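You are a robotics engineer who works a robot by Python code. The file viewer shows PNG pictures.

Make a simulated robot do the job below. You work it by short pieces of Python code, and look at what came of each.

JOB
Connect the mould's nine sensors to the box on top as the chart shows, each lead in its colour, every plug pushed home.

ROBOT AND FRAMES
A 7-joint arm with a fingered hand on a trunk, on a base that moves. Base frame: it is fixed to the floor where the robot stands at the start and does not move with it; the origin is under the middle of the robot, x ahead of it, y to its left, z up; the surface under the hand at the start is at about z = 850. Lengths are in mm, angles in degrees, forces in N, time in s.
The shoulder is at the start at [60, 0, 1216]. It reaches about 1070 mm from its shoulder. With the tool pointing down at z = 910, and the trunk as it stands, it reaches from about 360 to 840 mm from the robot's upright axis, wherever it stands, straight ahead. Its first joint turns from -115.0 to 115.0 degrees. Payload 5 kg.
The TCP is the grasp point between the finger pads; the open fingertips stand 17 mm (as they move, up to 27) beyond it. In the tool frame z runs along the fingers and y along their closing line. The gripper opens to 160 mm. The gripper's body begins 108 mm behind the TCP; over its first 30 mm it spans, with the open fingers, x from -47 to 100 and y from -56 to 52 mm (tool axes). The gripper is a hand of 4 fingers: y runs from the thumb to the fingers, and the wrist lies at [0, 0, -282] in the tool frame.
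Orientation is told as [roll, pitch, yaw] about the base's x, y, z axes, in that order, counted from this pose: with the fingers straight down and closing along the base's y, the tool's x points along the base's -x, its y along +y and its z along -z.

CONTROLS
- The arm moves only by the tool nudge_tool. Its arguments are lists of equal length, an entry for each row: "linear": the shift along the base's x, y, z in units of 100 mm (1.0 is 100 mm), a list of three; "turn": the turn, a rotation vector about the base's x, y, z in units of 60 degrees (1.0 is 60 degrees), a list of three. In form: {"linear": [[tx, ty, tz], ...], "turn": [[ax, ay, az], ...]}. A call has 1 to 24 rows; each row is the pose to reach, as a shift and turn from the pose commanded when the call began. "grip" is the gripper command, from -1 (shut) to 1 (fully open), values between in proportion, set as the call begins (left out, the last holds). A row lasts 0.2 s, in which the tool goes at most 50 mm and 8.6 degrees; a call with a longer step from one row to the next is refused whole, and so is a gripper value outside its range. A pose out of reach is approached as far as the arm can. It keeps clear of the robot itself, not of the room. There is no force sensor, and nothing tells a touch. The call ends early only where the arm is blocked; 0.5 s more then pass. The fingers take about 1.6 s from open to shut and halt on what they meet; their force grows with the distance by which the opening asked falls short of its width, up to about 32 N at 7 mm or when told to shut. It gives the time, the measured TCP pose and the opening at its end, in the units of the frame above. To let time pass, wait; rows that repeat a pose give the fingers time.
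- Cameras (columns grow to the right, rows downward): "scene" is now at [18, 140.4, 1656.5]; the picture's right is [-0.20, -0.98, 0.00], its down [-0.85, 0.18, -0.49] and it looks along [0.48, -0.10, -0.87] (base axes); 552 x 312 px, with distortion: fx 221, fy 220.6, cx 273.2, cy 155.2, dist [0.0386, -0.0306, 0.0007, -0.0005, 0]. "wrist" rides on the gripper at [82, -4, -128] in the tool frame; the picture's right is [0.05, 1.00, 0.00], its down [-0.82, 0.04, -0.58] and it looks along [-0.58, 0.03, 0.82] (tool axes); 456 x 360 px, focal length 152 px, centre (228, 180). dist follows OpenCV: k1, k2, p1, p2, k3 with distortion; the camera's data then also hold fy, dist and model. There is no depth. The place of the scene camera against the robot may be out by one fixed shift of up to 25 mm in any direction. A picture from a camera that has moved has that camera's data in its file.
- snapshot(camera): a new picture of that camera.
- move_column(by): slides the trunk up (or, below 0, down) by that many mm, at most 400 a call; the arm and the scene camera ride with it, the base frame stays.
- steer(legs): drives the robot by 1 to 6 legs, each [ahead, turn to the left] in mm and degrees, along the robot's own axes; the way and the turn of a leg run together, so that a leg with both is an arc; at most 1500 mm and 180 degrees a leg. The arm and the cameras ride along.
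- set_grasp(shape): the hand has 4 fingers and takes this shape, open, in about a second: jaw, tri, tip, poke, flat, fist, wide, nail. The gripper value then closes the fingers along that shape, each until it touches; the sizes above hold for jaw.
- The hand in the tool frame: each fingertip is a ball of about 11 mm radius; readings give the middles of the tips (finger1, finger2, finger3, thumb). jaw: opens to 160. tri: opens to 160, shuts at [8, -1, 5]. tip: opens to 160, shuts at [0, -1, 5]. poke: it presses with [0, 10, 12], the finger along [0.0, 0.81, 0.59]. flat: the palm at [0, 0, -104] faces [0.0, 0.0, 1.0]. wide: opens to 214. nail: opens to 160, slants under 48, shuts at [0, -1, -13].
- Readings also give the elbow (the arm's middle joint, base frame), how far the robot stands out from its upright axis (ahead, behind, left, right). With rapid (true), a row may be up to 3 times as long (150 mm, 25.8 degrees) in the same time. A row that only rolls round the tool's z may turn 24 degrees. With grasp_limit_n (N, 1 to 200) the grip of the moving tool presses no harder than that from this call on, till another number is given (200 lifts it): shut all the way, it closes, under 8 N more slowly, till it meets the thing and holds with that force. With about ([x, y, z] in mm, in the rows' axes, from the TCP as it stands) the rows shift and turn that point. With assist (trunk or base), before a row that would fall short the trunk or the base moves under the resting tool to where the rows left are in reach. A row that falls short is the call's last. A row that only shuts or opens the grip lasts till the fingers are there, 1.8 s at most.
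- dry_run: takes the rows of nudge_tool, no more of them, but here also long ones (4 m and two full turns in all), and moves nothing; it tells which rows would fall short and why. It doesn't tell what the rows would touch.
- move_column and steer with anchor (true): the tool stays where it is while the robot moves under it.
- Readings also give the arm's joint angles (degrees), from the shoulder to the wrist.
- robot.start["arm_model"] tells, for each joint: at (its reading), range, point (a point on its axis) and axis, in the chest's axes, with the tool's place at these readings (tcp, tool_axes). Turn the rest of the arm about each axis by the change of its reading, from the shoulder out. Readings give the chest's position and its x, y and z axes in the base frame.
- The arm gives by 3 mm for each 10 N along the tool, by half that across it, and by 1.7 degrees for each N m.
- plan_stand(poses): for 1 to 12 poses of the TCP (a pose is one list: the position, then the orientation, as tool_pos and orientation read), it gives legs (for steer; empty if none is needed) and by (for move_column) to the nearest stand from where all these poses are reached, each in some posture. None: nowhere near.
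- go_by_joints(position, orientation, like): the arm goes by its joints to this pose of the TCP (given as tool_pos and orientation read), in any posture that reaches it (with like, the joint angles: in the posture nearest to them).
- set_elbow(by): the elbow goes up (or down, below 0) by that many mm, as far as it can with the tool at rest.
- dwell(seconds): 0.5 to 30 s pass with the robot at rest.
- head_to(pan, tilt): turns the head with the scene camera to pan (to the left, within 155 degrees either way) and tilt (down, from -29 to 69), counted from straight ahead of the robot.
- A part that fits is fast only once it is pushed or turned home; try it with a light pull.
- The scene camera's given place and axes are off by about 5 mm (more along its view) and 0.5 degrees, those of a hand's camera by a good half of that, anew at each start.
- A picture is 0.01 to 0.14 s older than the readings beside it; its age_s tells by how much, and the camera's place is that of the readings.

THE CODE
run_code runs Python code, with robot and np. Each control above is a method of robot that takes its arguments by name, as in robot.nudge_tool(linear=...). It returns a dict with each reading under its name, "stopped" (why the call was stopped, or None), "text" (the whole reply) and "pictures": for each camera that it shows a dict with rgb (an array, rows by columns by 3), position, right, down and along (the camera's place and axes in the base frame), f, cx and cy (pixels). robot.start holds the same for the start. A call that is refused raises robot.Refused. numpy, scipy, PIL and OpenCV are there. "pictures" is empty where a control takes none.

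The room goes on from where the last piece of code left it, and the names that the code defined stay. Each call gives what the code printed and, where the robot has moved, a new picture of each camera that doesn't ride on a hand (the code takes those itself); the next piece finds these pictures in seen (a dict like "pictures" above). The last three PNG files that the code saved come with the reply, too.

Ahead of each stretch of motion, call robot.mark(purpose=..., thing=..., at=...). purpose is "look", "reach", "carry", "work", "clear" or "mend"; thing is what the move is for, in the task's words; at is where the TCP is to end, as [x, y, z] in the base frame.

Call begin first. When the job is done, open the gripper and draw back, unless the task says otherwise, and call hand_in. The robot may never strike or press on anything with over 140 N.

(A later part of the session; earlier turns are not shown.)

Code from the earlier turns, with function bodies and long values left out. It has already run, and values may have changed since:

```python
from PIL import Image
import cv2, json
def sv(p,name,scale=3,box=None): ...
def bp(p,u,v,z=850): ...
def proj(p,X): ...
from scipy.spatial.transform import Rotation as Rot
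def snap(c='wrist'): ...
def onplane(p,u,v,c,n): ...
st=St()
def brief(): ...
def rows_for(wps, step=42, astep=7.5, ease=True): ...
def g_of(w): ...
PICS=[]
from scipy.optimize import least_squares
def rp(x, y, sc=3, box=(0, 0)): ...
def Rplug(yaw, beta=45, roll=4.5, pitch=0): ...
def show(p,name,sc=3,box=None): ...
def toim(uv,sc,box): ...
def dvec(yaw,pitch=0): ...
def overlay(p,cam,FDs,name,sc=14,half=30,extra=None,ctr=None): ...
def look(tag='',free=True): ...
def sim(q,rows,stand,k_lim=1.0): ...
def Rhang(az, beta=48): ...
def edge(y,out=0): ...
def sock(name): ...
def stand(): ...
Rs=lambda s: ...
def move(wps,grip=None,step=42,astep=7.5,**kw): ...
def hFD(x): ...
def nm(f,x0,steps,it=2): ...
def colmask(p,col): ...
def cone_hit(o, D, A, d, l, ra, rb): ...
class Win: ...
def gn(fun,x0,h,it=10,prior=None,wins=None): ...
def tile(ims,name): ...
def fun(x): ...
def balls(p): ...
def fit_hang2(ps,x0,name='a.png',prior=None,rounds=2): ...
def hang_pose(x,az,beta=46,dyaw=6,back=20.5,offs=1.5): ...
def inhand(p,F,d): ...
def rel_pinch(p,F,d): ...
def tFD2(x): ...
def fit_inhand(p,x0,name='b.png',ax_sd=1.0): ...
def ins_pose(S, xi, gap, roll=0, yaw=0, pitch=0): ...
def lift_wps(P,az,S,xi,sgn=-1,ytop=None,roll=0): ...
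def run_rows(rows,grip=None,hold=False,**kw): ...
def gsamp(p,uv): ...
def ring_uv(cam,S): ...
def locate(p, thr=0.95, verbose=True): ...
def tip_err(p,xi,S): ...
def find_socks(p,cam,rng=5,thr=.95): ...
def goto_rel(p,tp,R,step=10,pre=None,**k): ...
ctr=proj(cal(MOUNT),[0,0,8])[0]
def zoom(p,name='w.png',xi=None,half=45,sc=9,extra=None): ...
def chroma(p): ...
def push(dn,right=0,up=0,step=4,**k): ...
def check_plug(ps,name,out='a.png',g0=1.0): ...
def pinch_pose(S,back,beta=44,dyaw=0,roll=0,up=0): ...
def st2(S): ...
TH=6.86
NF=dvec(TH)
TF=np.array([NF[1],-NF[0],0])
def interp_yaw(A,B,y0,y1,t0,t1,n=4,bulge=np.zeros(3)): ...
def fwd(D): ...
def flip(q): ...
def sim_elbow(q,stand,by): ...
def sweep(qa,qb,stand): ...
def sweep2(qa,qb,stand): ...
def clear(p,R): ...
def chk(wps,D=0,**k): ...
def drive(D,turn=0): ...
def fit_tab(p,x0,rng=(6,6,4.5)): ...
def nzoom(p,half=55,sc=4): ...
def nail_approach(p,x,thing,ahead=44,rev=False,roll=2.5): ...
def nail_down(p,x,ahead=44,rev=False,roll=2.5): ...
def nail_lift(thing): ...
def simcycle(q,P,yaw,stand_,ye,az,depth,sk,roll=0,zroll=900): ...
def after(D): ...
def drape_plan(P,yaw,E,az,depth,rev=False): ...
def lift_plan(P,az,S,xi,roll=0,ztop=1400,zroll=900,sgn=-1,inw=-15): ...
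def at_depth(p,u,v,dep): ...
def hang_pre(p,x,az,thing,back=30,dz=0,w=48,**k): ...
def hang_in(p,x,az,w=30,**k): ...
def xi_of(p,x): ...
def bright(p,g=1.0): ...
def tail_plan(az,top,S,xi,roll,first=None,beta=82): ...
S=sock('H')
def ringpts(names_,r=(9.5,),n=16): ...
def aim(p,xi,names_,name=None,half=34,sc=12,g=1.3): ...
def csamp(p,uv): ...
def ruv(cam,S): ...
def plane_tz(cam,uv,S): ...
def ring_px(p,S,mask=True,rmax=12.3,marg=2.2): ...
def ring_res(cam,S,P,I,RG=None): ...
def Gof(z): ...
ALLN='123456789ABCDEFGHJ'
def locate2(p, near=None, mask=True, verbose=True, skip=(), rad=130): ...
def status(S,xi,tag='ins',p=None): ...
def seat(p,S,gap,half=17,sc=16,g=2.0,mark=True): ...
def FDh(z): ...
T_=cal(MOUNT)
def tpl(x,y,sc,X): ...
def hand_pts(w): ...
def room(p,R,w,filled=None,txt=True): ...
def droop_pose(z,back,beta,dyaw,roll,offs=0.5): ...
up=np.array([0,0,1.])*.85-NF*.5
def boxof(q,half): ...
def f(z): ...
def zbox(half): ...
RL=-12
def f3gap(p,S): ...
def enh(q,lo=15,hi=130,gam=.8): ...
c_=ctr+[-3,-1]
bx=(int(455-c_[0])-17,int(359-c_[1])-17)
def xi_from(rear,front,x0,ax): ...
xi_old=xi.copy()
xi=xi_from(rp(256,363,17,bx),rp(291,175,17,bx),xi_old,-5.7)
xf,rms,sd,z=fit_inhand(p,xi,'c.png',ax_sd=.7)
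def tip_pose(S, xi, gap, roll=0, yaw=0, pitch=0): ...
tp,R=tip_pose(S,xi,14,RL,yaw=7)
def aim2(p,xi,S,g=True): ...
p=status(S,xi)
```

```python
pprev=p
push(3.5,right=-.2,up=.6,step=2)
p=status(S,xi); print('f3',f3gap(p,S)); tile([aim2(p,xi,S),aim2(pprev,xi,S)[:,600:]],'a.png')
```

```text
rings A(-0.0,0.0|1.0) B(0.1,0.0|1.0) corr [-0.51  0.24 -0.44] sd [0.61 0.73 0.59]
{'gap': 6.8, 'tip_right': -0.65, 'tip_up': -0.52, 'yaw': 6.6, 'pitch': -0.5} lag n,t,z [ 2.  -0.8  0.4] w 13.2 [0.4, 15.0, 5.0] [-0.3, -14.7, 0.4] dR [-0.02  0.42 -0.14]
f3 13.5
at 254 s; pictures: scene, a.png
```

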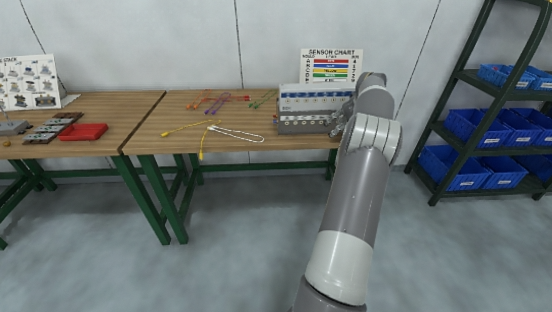

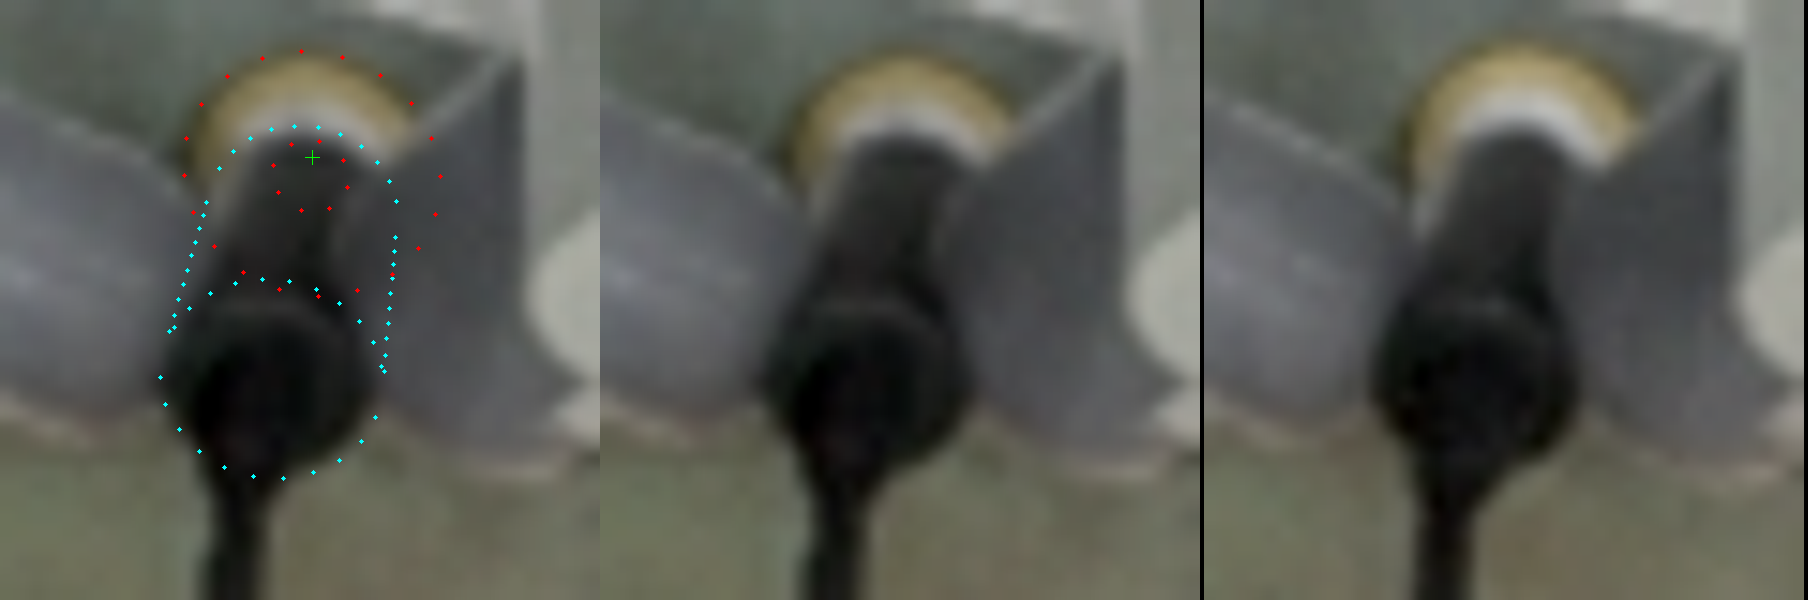

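```python
pprev=p
push(-2.2,step=3)
run_rows([(st.cp.copy(),st.cR.copy())]*2,grasp_limit_n=4,grip=-1)
push(0.3,right=-2.6,up=.3,step=1.5)
p=status(S,xi); print('f3',f3gap(p,S),p['tips']); tile([aim2(p,xi,S),aim2(pprev,xi,S)[:,600:]],'a.png')
```

```text
rings A(-0.0,-0.0|1.0) B(0.0,0.0|1.0) corr [-0.05  0.15  0.03] sd [0.54 0.68 0.51]
{'gap': 5.9, 'tip_right': -2.59, 'tip_up': 1.48, 'yaw': 6.6, 'pitch': -0.3} lag n,t,z [-0.8 -1.5 -1.2] w 13.1 [0.3, 16.3, 5.5] [-0.3, -16.4, 3.2] dR [-0.04  0.18 -0.14]
f3 16.0 [[29.8, 101.7, 1.4], [0.3, 16.3, 5.5], [-29.7, 101.7, 0.9], [-0.3, -16.4, 3.2]]
at 256 s; pictures: scene, a.png
```

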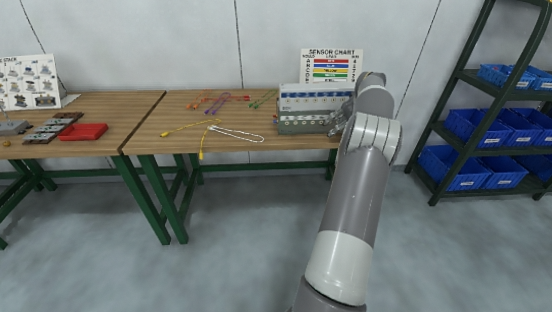

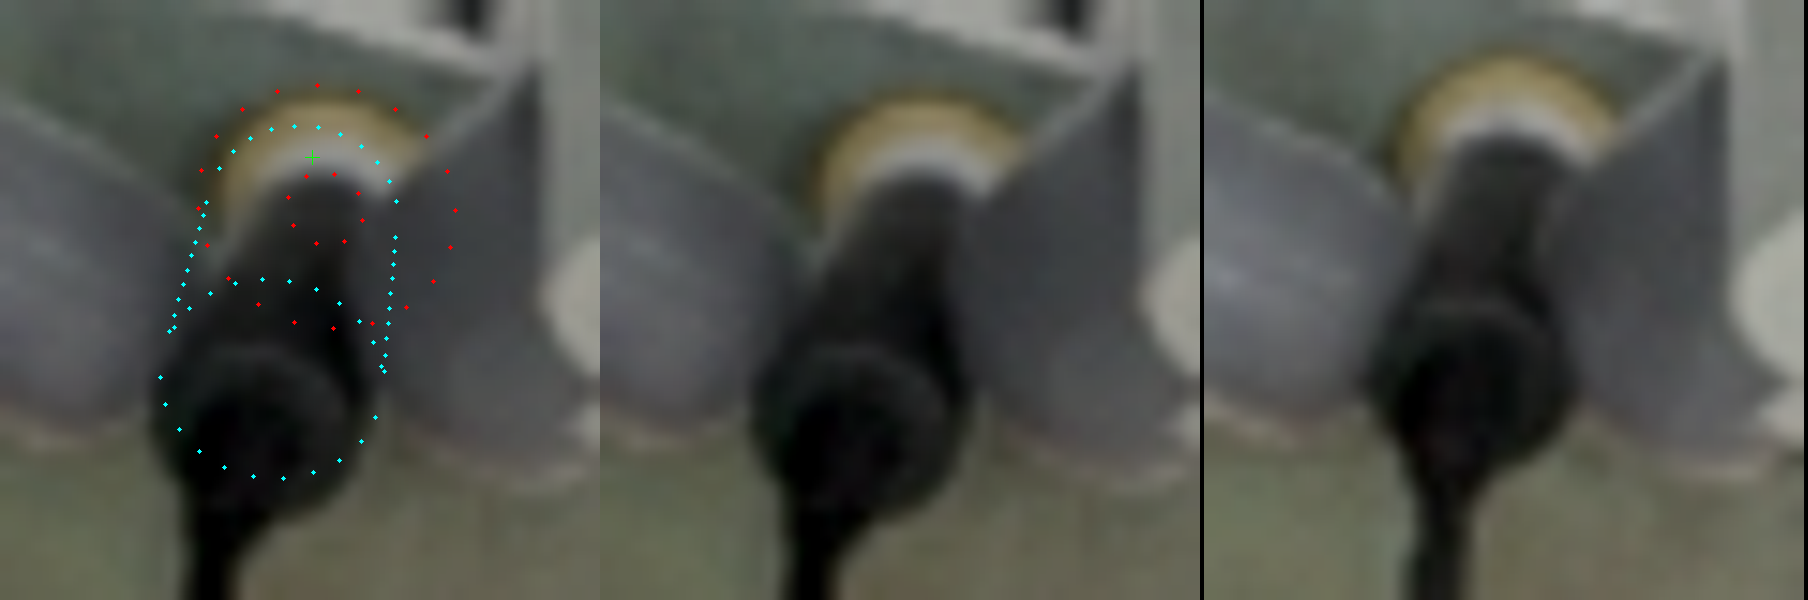

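```python
robot.mark(purpose='mend',thing='black lead',at=list(st.cp-4*NF))
move([(st.cp-1.5*NF,st.cR),(st.cp-4*NF,st.cR),(st.cp-4*NF,st.cR)],grip=-1,grasp_limit_n=200)
def avg(tag,n=6):
    ps=[look(tag) for k in range(n)]; p=ps[-1]; del PICS[-n:-1]
    p['rgb']=np.mean([q['rgb'].astype(float) for q in ps],0).round().astype(np.uint8); return p
p=status(S,xi,p=avg('ins')); print('f3',f3gap(p,S),p['tips'])
c_=ctr+[-3,-2]
tile([overlay(enh(p,10,120),T_,[],None,sc=24,half=18,ctr=c_),overlay(enh(p,10,200),T_,[],None,sc=24,half=18,ctr=c_)],'a.png')
```

```text
rings A(0.0,-0.0|1.0) corr [-0.09  0.07  0.14] sd [0.57 0.76 0.57]
{'gap': 9.2, 'tip_right': -3.96, 'tip_up': 0.44, 'yaw': 6.8, 'pitch': -0.2} lag n,t,z [-1.5 -0.2 -0.1] w 9.2 [-0.5, 6.9, 2.7] [-0.5, -10.0, 0.7] dR [ 0.04  0.11 -0.01]
f3 17.5 [[30.2, 99.4, 2.6], [-0.5, 6.9, 2.7], [-30.1, 99.0, 3.3], [-0.5, -10.0, 0.7]]
at 258 s; pictures: scene, a.png
```

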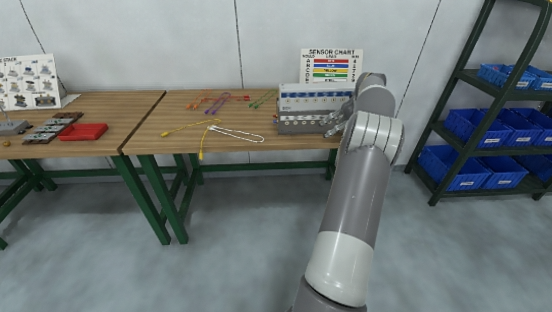

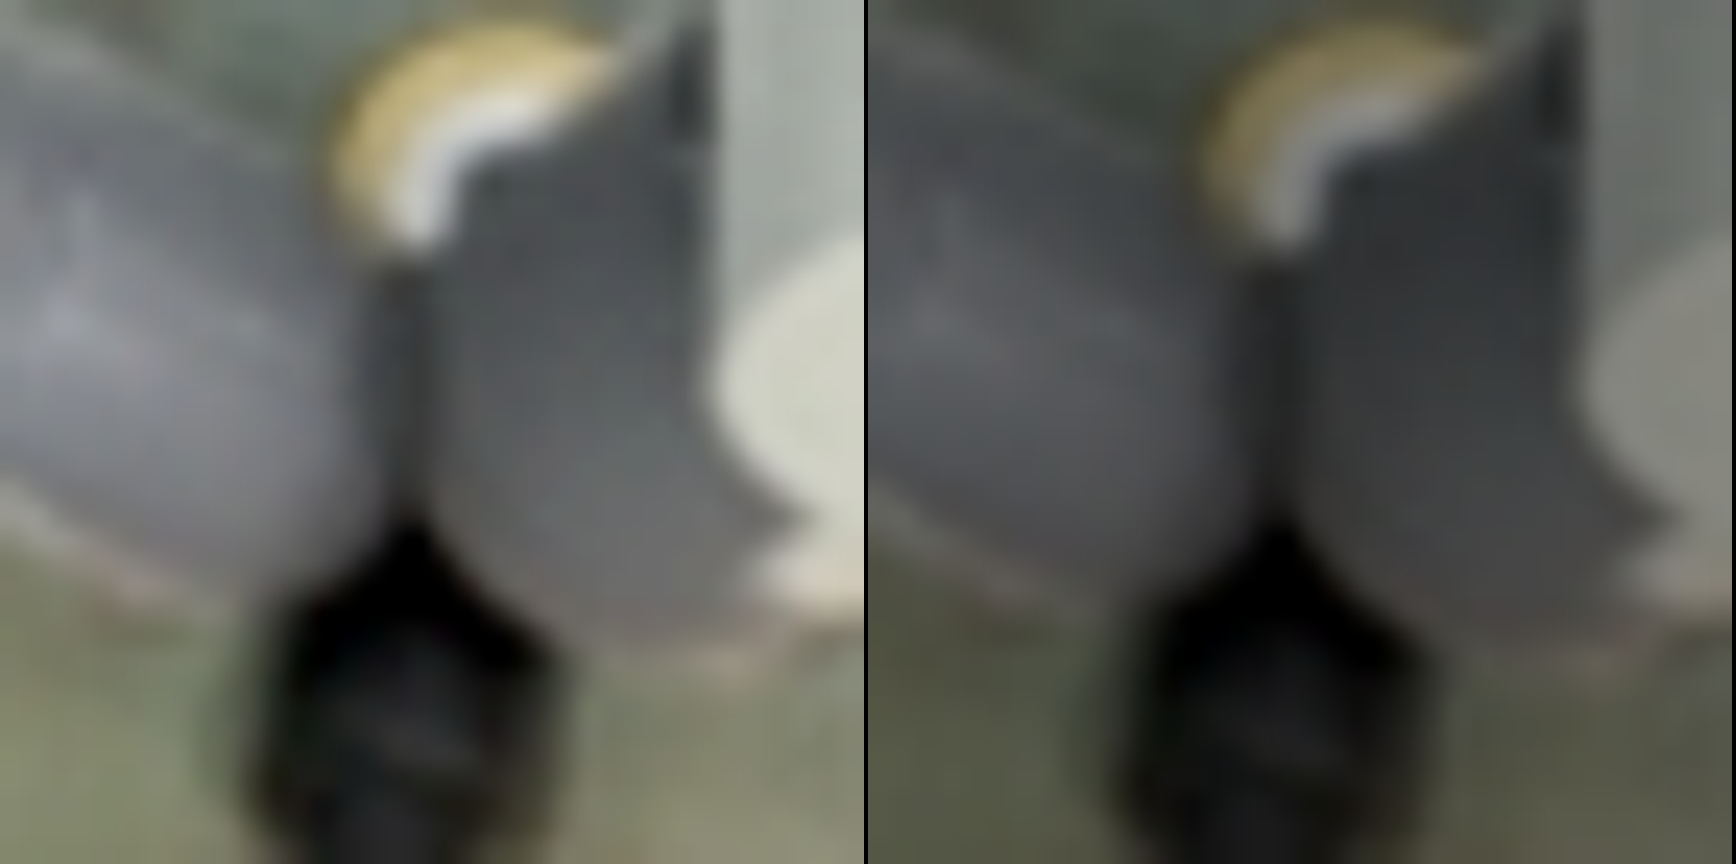

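```python
p=avg('ins'); locate2(p,'H',skip='H')
tile([overlay(enh(p,5,170),T_,[],None,sc=12,half=40,ctr=ctr+[-3,-15]),np.array(Image.fromarray(np.rot90(p['rgb'],2)).resize((912,720),Image.BICUBIC))],'a.png')
s=snap('scene'); sv(s,'c.png',6,(290,70,420,230))
print(st.r['width'],st.r['fingertips'])
for k in (1,3): c=p['ep']+p['eR']@np.array(p['tips'][k])-S; print(np.round([c@NF,c@TF,c[2]],1))
```

```text
rings A(0.0,-0.0|1.0) corr [-0.07  0.06  0.14] sd [0.57 0.76 0.57]
9.2 [[30.2, 99.4, 2.6], [-0.5, 6.9, 2.7], [-30.1, 99.0, 3.3], [-0.5, -10.0, 0.7]]
[-27.9  -8.2   3. ]
[-26.4   8.    8.1]
at 258 s; pictures: a.png, c.png
```

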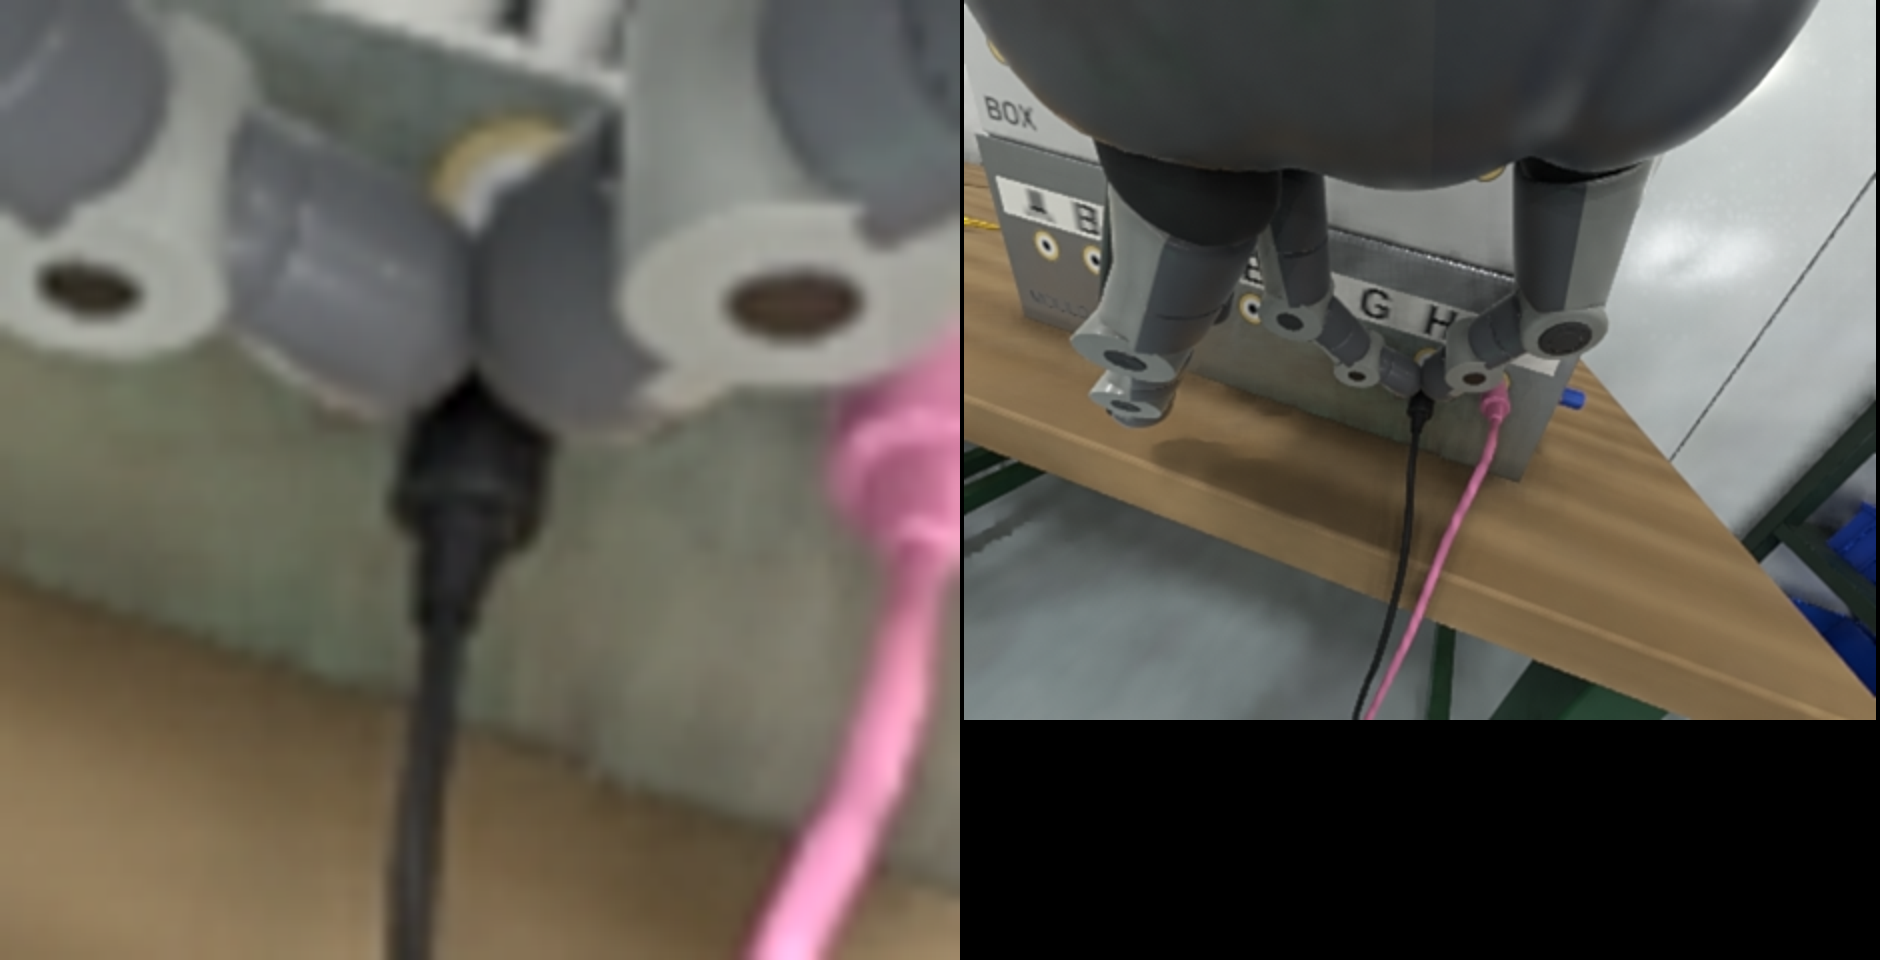

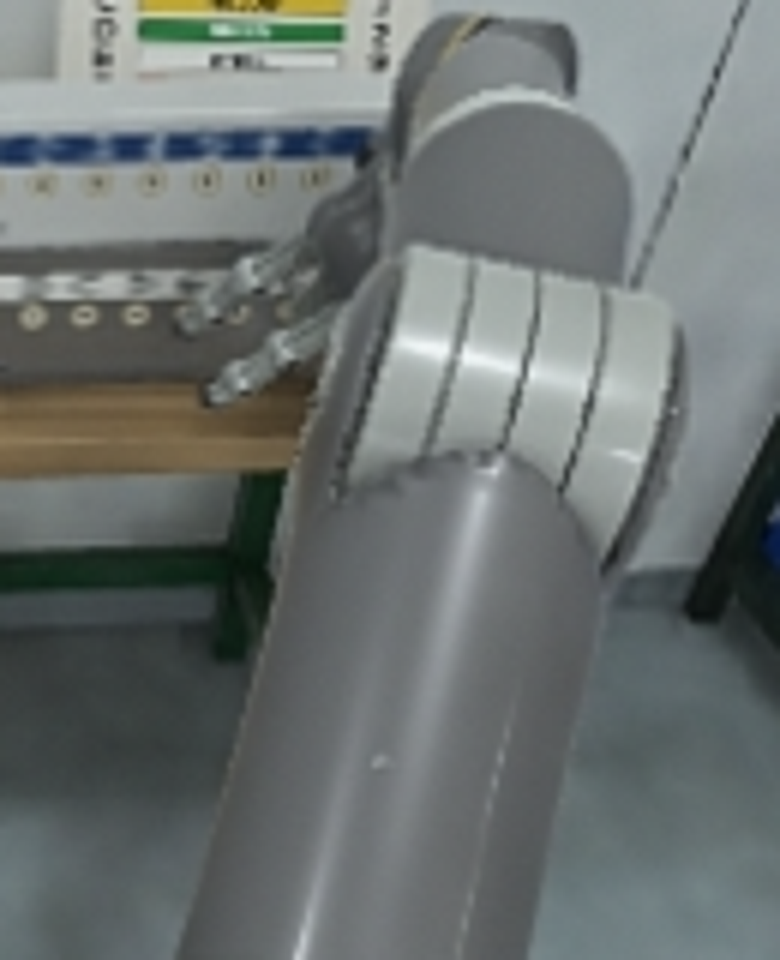

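```python
zb=np.array([4.,0,-.8,0,20.])
for beta,ro in ((42,-6),(44,-5),(40,-7)):
    GP=dict(back=24,beta=beta,dyaw=5.5,roll=ro,offs=-0.3); gp,gR=droop_pose(zb,**GP); print(beta,ro,room(gp,gR,19.5),'|',room(gp,gR,10),'|',room(*droop_pose([11.4,0,0,0,0],**{**GP,'roll':-12}),10))
    chk([(gp+up*19,gR),(gp,gR)])
```

```text
42 -6 face 19.3 thumb; table 5.5 f1; plug 2.2 thumb; cord -6.7 thumbK; | face 11.9 f3; table 1.8 f1; plug 4.2 thumbK; cord -2.8 thumbK; | face 2.6 f3; table 14.6 f1; plug 5.8 thumbK; cord 6.5 thumbK;
5 rows maxerr 0  min|q6| 5  maxstep 16  q4max 86 q1 68..98 q5 0..18 q7 -160..-145 end [  96.   50.   48.   84.   18.    5. -160.] clear mould 15 table 4
44 -5 face 19.2 thumb; table 6.4 f1; plug 2.3 thumb; cord -7.1 thumbK; | face 13.4 f3; table 2.8 f1; plug 4.2 thumbK; cord -3.1 thumbK; | face 3.3 f3; table 13.9 f1; plug 5.6 thumbK; cord 5.9 thumbK;
6 rows maxerr 0  min|q6| 3  maxstep 14  q4max 86 q1 67..101 q5 -1..18 q7 -162..-145 end [  99.   53.   53.   85.   17.    3. -162.] clear mould 14 table 5
40 -7 face 19.4 thumb; table 4.5 f1; plug 2.1 thumb; cord -6.3 thumbK; | face 10.4 f3; table 0.9 f1; plug 4.2 thumbK; cord -2.3 thumbK; | face 1.9 f3; table 15.4 f1; plug 6.0 thumbK; cord 7.1 thumbK;
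5 rows maxerr 0  min|q6| 6  maxstep 15  q4max 85 q1 68..94 q5 -0..18 q7 -158..-145 end [  93.   48.   43.   84.   18.    6. -158.] clear mould 15 table 3
at 258 s; pictures: none, as the robot has not moved
```

```python
GP=dict(back=24,beta=42,dyaw=5.5,roll=-6,offs=-0.3); gp,gR=droop_pose(zb,**GP); off=st.cp-p['ep']
robot.mark(purpose='mend',thing='black lead',at=list(gp))
w=[(st.cp+[0,0,5],st.cR),(gp+off+up*24,gR)]; rows=rows_for(w,astep=5); print([room(a-off,b,20) for a,b in rows[::3]])
run_rows(rows,grip=g_of(19.5)); brief()
p=avg('re'); locate2(p,'H',skip='H'); print('at',p['ep']-gp-up*24)
tile([overlay(enh(p,5,170),p['cam'],[FDh(z_)] if z_ is not None else [],None,sc=14,half=26,ctr=proj(p['cam'],S-24*NF)[0]) for z_ in (zb,None)],'a.png')
```

```text
['face 13.0 thumb; table 33.4 f1; plug 4.4 thumb; cord 10.3 thumb;', 'face 22.2 thumb; table 28.5 f1; plug 3.9 thumb; cord 8.5 thumb;', 'face 31.2 thumb; table 26.1 f1; plug 7.6 thumb; cord 7.3 thumb;']
t 260.2 pos [268.4, -497.5, 922.4] ori [-15.8, -60.4, 23.8] w 19.7 cmd-meas [ 0.04 -0.3   0.82] q [98.0, 47.3, 49.3, 86.2, 15.1, 5.5, -156.8] stop None
rings 6(0.0,0.0|1.0) 7(0.0,0.0|1.0) 8(-0.1,-0.0|1.0) 9(0.1,0.0|0.7) E(-0.0,-0.0|0.9) corr [ 0.27 -0.13  0.09] sd [0.31 0.23 0.24]
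at [-1.93  0.61 -0.11]
at 260 s; pictures: scene, a.png
```

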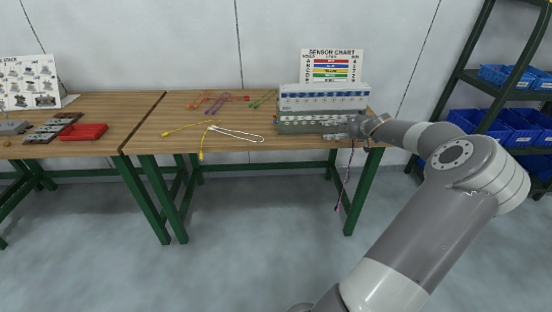

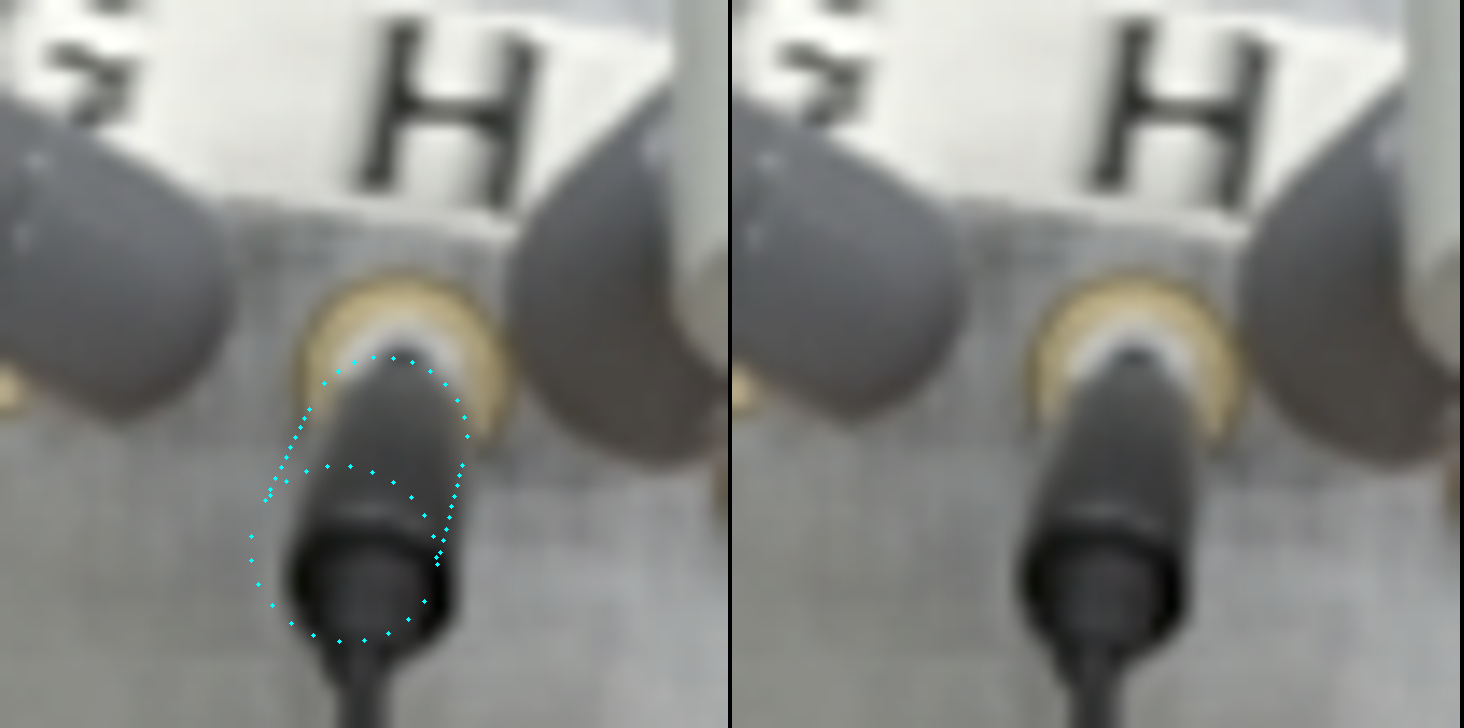

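```python
rr=rp(371,587,14,boxof(p,26))
s_=least_squares(lambda z:proj(p['cam'],(lambda F,d:F-28*d)(*FDh([3.8,0,-.6,*z])))[0]-rr,[2,19]); zb=np.array([3.8,0,-.6,*s_.x]); print(zb)
GP=dict(back=23.5,beta=40,dyaw=3.5,roll=-5,offs=-0.3); gp,gR=droop_pose(zb,**GP); gp=gp-.5*TF; print(room(gp,gR,19.5),'|',room(gp,gR,10))
chk([(gp,gR)],step=6)
goto_rel(p,gp,gR,step=6)
p=avg('re'); locate2(p,'H',skip='H'); print('at',p['ep']-gp,rel_pinch(p,*FDh(zb)),p['tips']); brief()
tile([overlay(enh(p,5,170),p['cam'],[FDh(z_)] if z_ is not None else [],None,sc=12,half=30,ctr=ctr) for z_ in (zb,None)],'a.png')
```

```text
[ 3.8   0.   -0.6   4.11 23.63]
face 17.3 thumb; table 5.9 f1; plug 1.0 thumbK; cord -7.6 thumbK; | face 15.3 f3; table 2.1 f1; plug 1.3 thumbK; cord -4.3 thumbK;
5 rows maxerr 0  min|q6| 6  maxstep 1  q4max 86 q1 99..100 q5 11..14 q7 -160..-158 end [ 100.   55.   54.   83.   11.    6. -160.] clear mould 14 table 4
rings 6(0.1,0.0|1.0) 7(0.0,0.0|0.9) 8(-0.0,0.0|1.0) 9(-0.1,-0.0|0.6) E(-0.1,-0.6|0.4) corr [-0.81  1.21  0.04] sd [0.45 0.32 0.32]
at [-2.02  0.8   4.2 ] {'back': np.float64(22.9), 'pinch_left': np.float64(2.1), 'pinch_up': np.float64(3.7), 'beta': np.float64(40.5), 'dyaw': np.float64(3.3)} [[29.8, 124.9, -14.6], [0.1, 20.7, 5.5], [-30.0, 124.3, -14.9], [0.1, -21.1, 4.1]]
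t 261.7 pos [282.1, -498.8, 904.5] ori [-13.8, -63.2, 24.1] w 19.7 cmd-meas [ 1.53 -0.07 -3.39] q [100.7, 55.0, 55.5, 83.2, 5.4, 5.8, -154.3] stop None
at 263 s; pictures: scene, a.png
```

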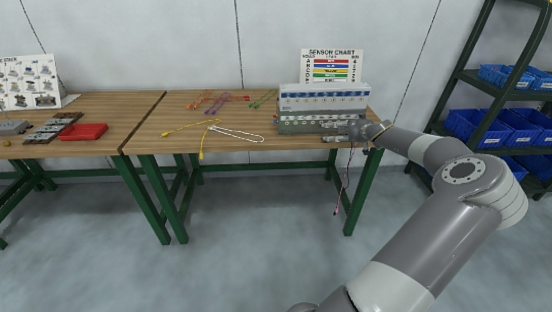

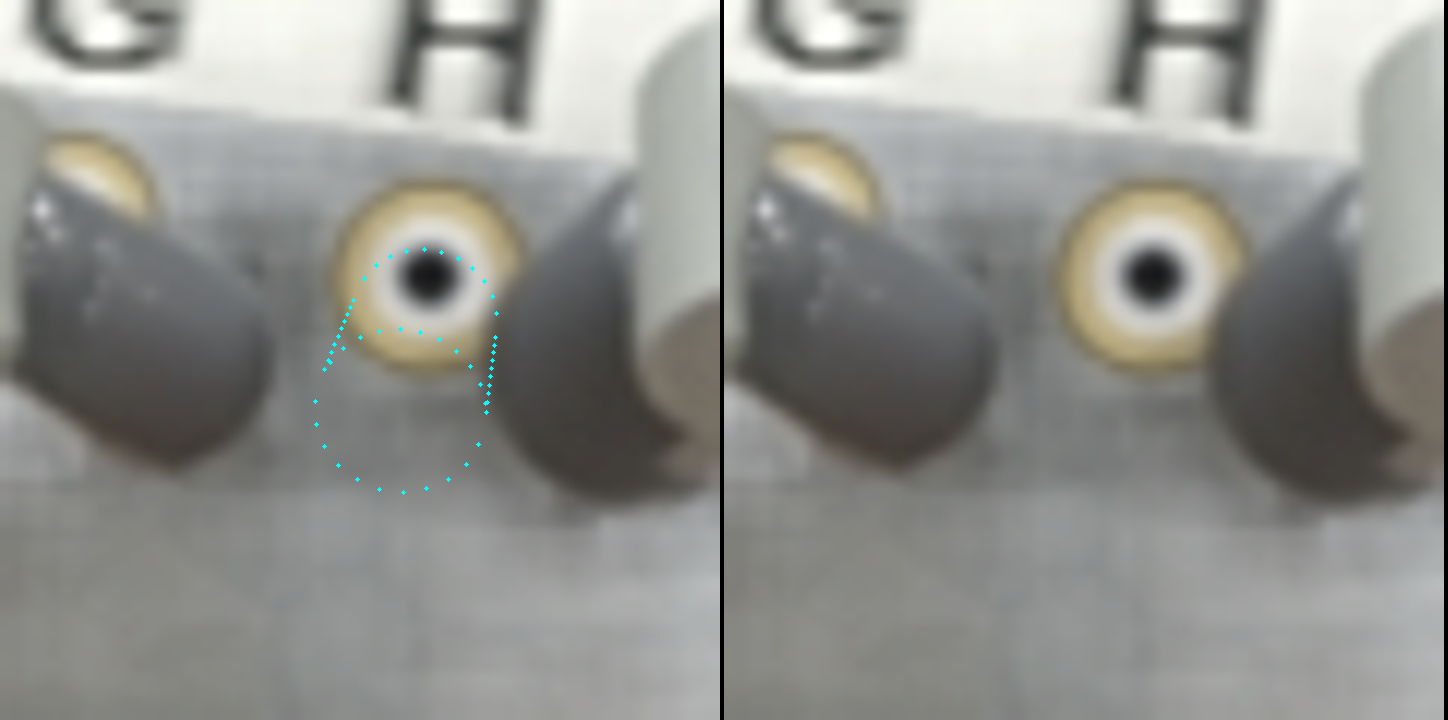

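```python
p=look('lost'); show(p,'a.png',3)
s=snap('scene'); sv(s,'b.png',6,(260,100,440,312))
```

```text
at 263 s; pictures: a.png, b.png
```

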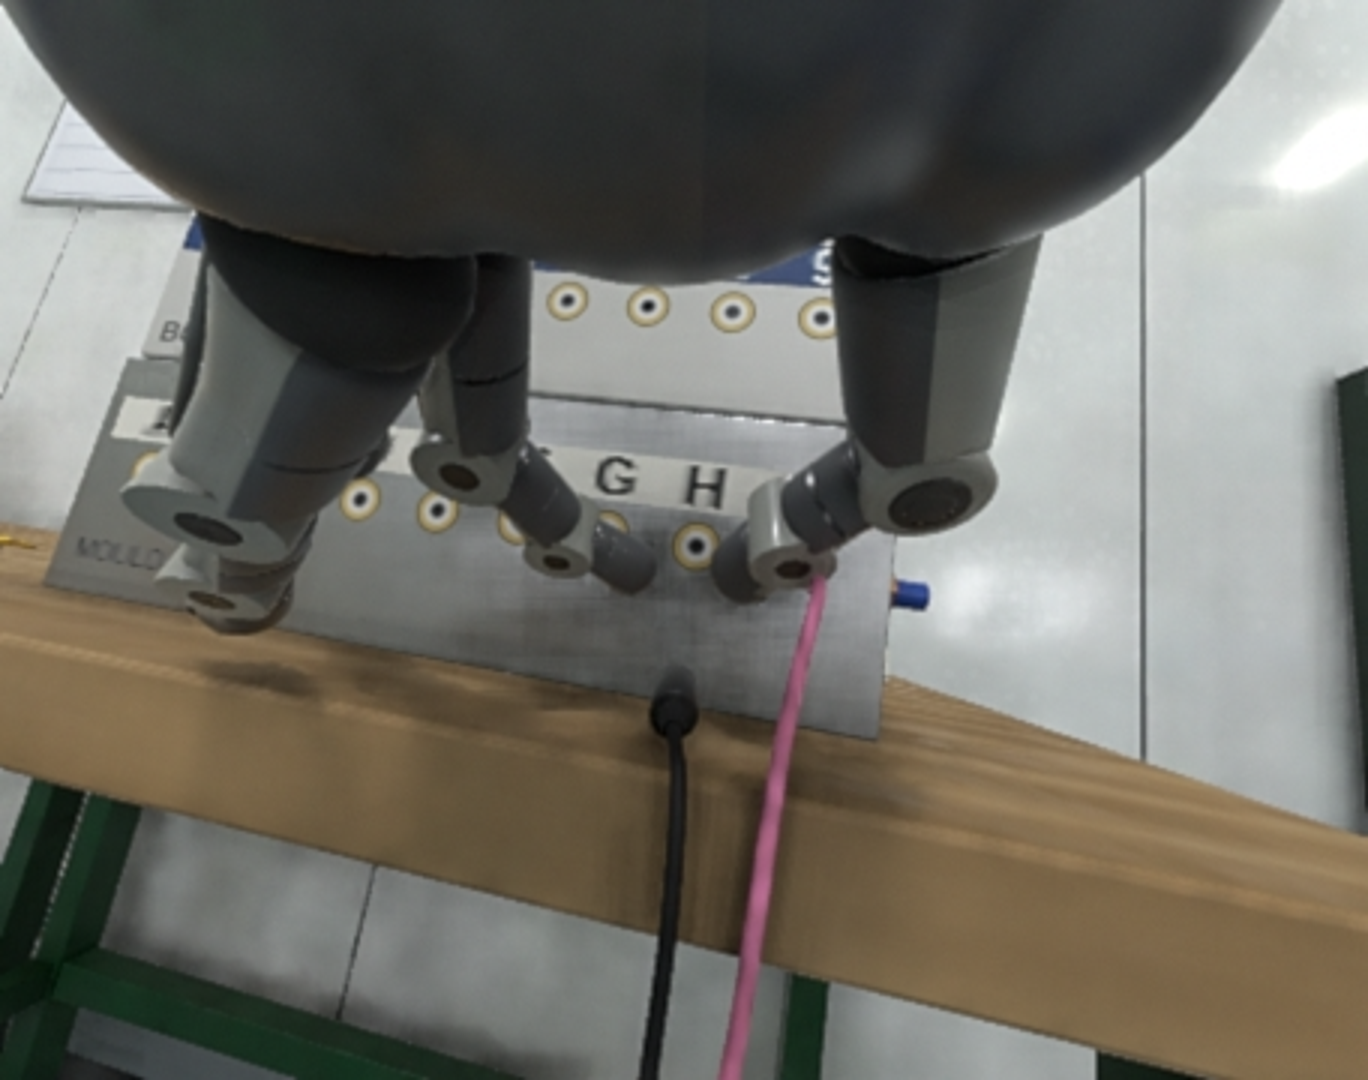

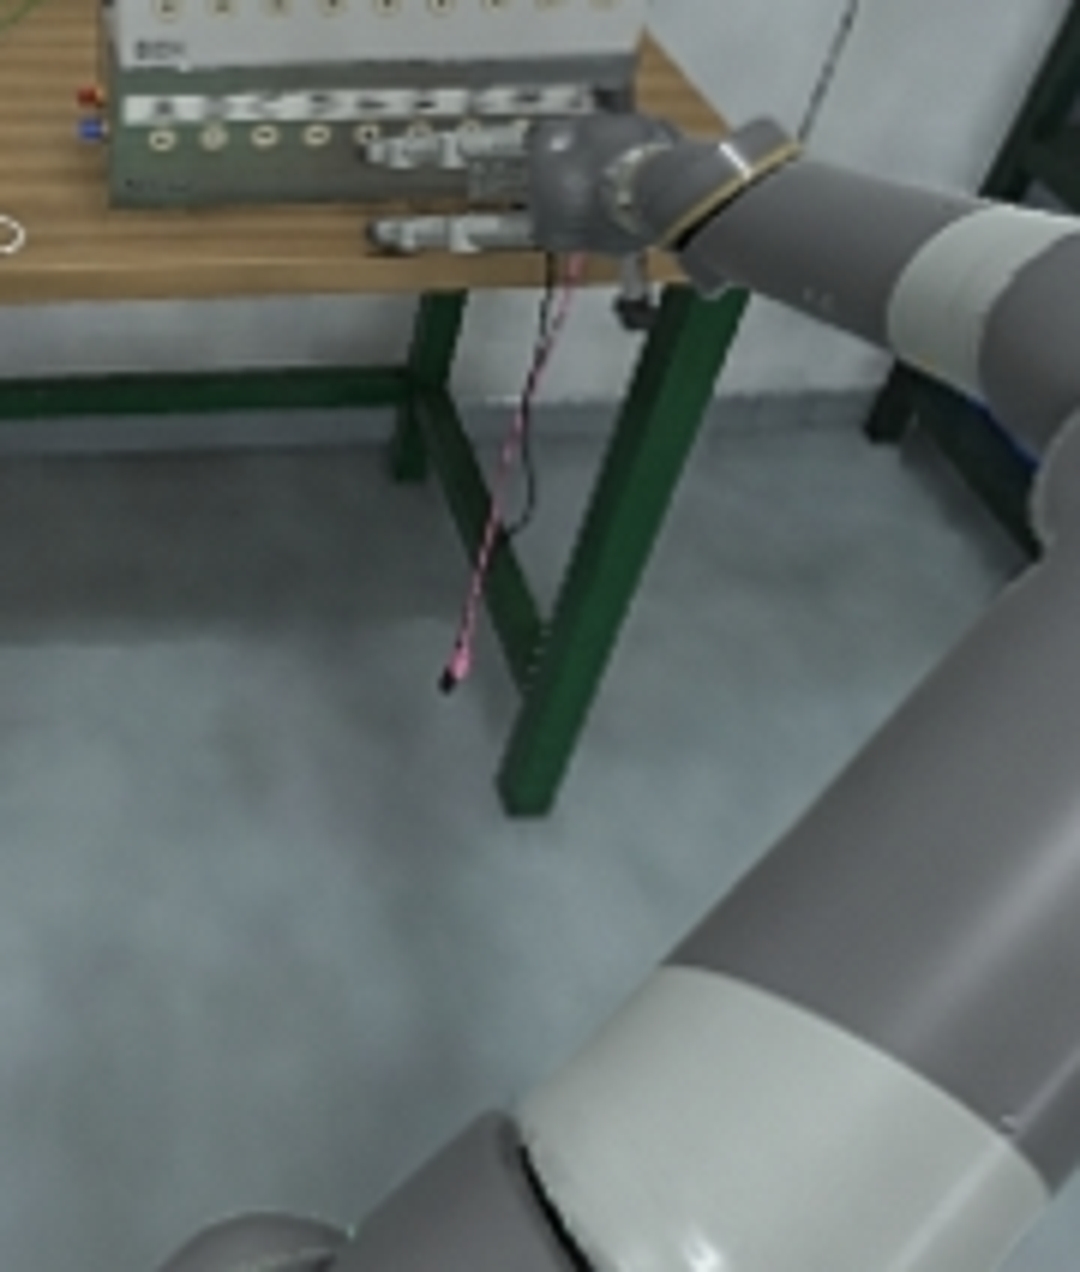

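```python
p=avg('lost'); locate2(p,'H',mask=True)
rc=bp(p['cam'],*rp(674,715,3),857.0); print('rear',rc,'from face',(S-rc)@NF,'right',(rc-S)@TF)
# table edge in this view
for (a,b) in ((100,660),(500,735),(900,815),(1300,895)): e=bp(p['cam'],*rp(a,b,3),849.6); print('edge',((S-e)@NF).round(1),((e-S)@TF).round(1))
for (a,b) in ((400,645),(780,722)): e=bp(p['cam'],*rp(a,b,3),849.6); print('foot',((S-e)@NF).round(1),((e-S)@TF).round(1))
show(enh(p,5,170),'a.png',14,(190,205,270,275)); 
s=snap('scene'); sv(s,'b.png',14,(325,135,375,222))
```

```text
rings 6(0.1,0.0|1.0) 7(0.0,0.0|0.9) 8(-0.0,0.0|1.0) 9(-0.2,-0.0|0.5) E(-0.1,-0.7|0.4) corr [-0.97  1.61  0.01] sd [0.48 0.33 0.34]
rear [ 264.91 -505.98  857.  ] from face 51.86552785108568 right 6.491436321137523
edge 81.4 -145.7
edge 75.2 -33.5
edge 73.2 62.3
edge 71.5 141.4
foot -19.6 -136.4
foot -5.5 43.4
at 263 s; pictures: a.png, b.png
```

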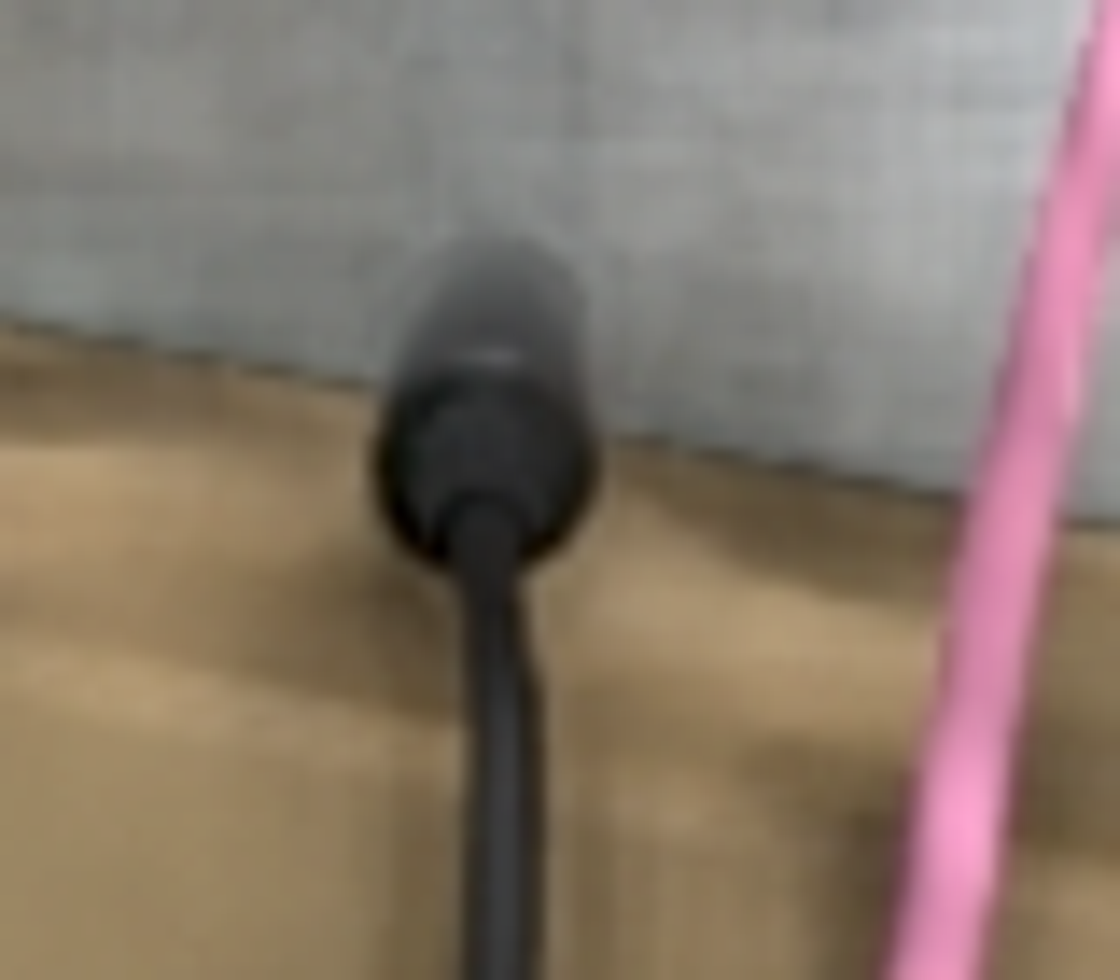

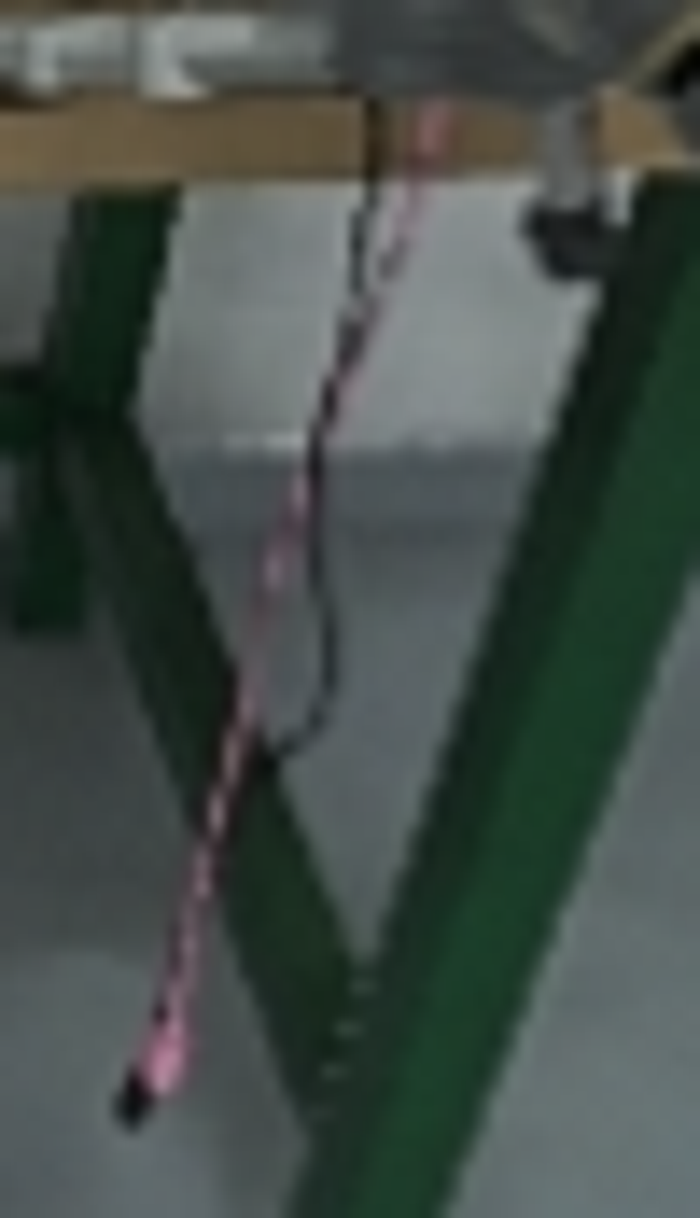

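```python
Eo=np.r_[edge(0),850.]
for nm_,(a,b) in (('pink',(165,1060)),('black',(135,1100))): print(nm_,onplane(s,325+a/14,135+b/14,Eo,NF))
print('leg foot',bp(s,260+500/6,100+805/6,0),bp(s,260+548/6,100+812/6,0))
print(robot.start['text'][:1500] if 'text' in robot.start else robot.start.keys())
Pt=np.array([228,-520,385.])
for dz in (-200,-280):
  s0=stand(); sd_=(s0[0],s0[1],s0[2],s0[3]+dz)
  for az in (-25,-15,-5):
    R=Rot.from_rotvec(dvec(az)*np.radians(5)).as_matrix()@Rhang(az,48)
    qq=sim([60,70,0,80,10,-20,100],[(Pt,R)]*8,sd_)[-1]; print(dz,az,qq[0].round(0),round(qq[1],1))
```

```text
pink [ 237.72 -546.29  359.97]
black [ 236.73 -538.02  333.34]
leg foot [ 321.46 -666.9     0.  ] [ 316.6 -722.2    0. ]
t: 0.0
tool_pos: [477.2, -24.8, 1231.6]
orientation: [0.1, 0.1, 0.0]
width: 160.0
shape: jaw
fingertips: [[29.8, 89.0, 7.5], [-0.5, 90.1, 6.8], [-29.8, 89.8, 6.8], [0.2, -92.5, 4.5]]
joint angles: [15.7, -1.1, 12.2, 110.0, -24.1, 84.3, -118.0]
elbow: [90.7, 2.6, 1604.4]
trunk travel left (down, up): [-825.0, 165.0]
robot x, y, heading: [1.7, 5.5, -0.1]
stands out: [539.0, 302.0, 345.0, 345.0]
chest position: [0.7, -0.9, 1216.3]
chest axes: [[1.0, 0.0, 0.0], [0.0, 1.0, -0.0001], [0.0, 0.0001, 1.0]]
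head pan, tilt: [-11.8, 60.8]
-200 -25 [58. 63. -2. 82.  8. -9. 97.] 0.0
-200 -15 [70. 64. 12. 82. -9. -7. 93.] 0.0
-200 -5 [ 83.  68.  26.  79. -27.  -1.  87.] 0.0
-280 -25 [58. 54. -2. 86.  6. -3. 96.] 0.0
-280 -15 [ 71.  55.  13.  86. -10.  -1.  92.] 0.0
-280 -5 [ 84.  59.  29.  83. -25.   5.  84.] 0.0
at 263 s; pictures: none, as the robot has not moved
```

```python
def down_plan(P0,R0_,Pt,az,beta=48,dyaw=5,sgn=1,out=170,zs=None):
    # from the standard pose in front of the face, roll over on the way down to 'out' mm before a hanging plug
    Rg_=Rot.from_rotvec(dvec(az)*np.radians(dyaw)).as_matrix()@Rhang(az,beta); zt=Rg_[:,2]
    A=Pt-out*dvec(az); z0,z1=zs or (900,620); w=[]
    for s in (0,.33,.66,1):
        P=A.copy(); P[2]=z0+(z1-z0)*s; w.append((P,Rot.from_rotvec(zt*np.radians(-sgn*180*(1-s))).as_matrix()@Rg_))
    return w,Rg_
Pt=np.array([237,-538,340.])
w0=[(st.cp+up*14,st.cR,6),(st.cp+up*30-45*NF,Rplug(TH+6,52,-6),16)]
for az in (-25,-15):
  for zs in ((930,640),(900,520),(950,800)):
    w1,Rg_=down_plan(None,None,Pt,az,zs=zs); w2=[(Pt-110*dvec(az)+[0,0,15],Rg_),(Pt,Rg_)]
    print(az,zs,end=' '); o=chk(w0+w1+w2)
```

```text
-25 (930, 640) 48 rows maxerr 0  min|q6| 1  maxstep 16  q4max 119 q1 46..102 q5 -4..48 q7 -154..51 end [ 71. 102.  23.  45.  43. -13.  37.] clear mould 16 table 9
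-25 (900, 520) 46 rows maxerr 0  min|q6| 1  maxstep 16  q4max 119 q1 45..102 q5 5..47 q7 -154..44 end [ 75. 104.  32.  45.  47. -17.  23.] clear mould 16 table 9
-25 (950, 800) 52 rows maxerr 0  min|q6| 0  maxstep 16  q4max 118 q1 41..102 q5 -9..63 q7 -154..61 end [ 68. 101.  16.  45.  36. -11.  50.] clear mould 16 table 9
-15 (930, 640) 47 rows maxerr 0  min|q6| 1  maxstep 17  q4max 118 q1 83..112 q5 5..58 q7 -154..21 end [ 83. 109.  47.  44.  58. -12. -16.] clear mould 16 table 9
-15 (900, 520) 45 rows maxerr 0  min|q6| 1  maxstep 17  q4max 118 q1 84..112 q5 5..59 q7 -154..21 end [ 84. 110.  51.  44.  59. -13. -21.] clear mould 16 table 9
-15 (950, 800) 51 rows maxerr 0  min|q6| 0  maxstep 14  q4max 118 q1 75..108 q5 5..87 q7 -154..23 end [ 78. 105.  34.  44.  43.  -7.  11.] clear mould 16 table 9
at 263 s; pictures: none, as the robot has not moved
```

```python
AZ=-25
w1,Rg_=down_plan(None,None,Pt,AZ,zs=(900,520)); w2=[(Pt-130*dvec(AZ)+[0,0,10],Rg_,30)]
robot.mark(purpose='mend',thing='black lead',at=list(Pt))
move(w0+w1+w2,grip=None); brief()
p=avg('tails',3); show(p,'a.png',3)
```

```text
t 272.6 pos [118.5, -484.7, 352.4] ori [-6.7, 41.8, 150.5] w 19.5 cmd-meas [ 0.68  1.64 -2.4 ] q [90.6, 97.7, 38.4, 82.2, 25.8, -42.8, 47.5] stop None
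at 273 s; pictures: scene, a.png
```

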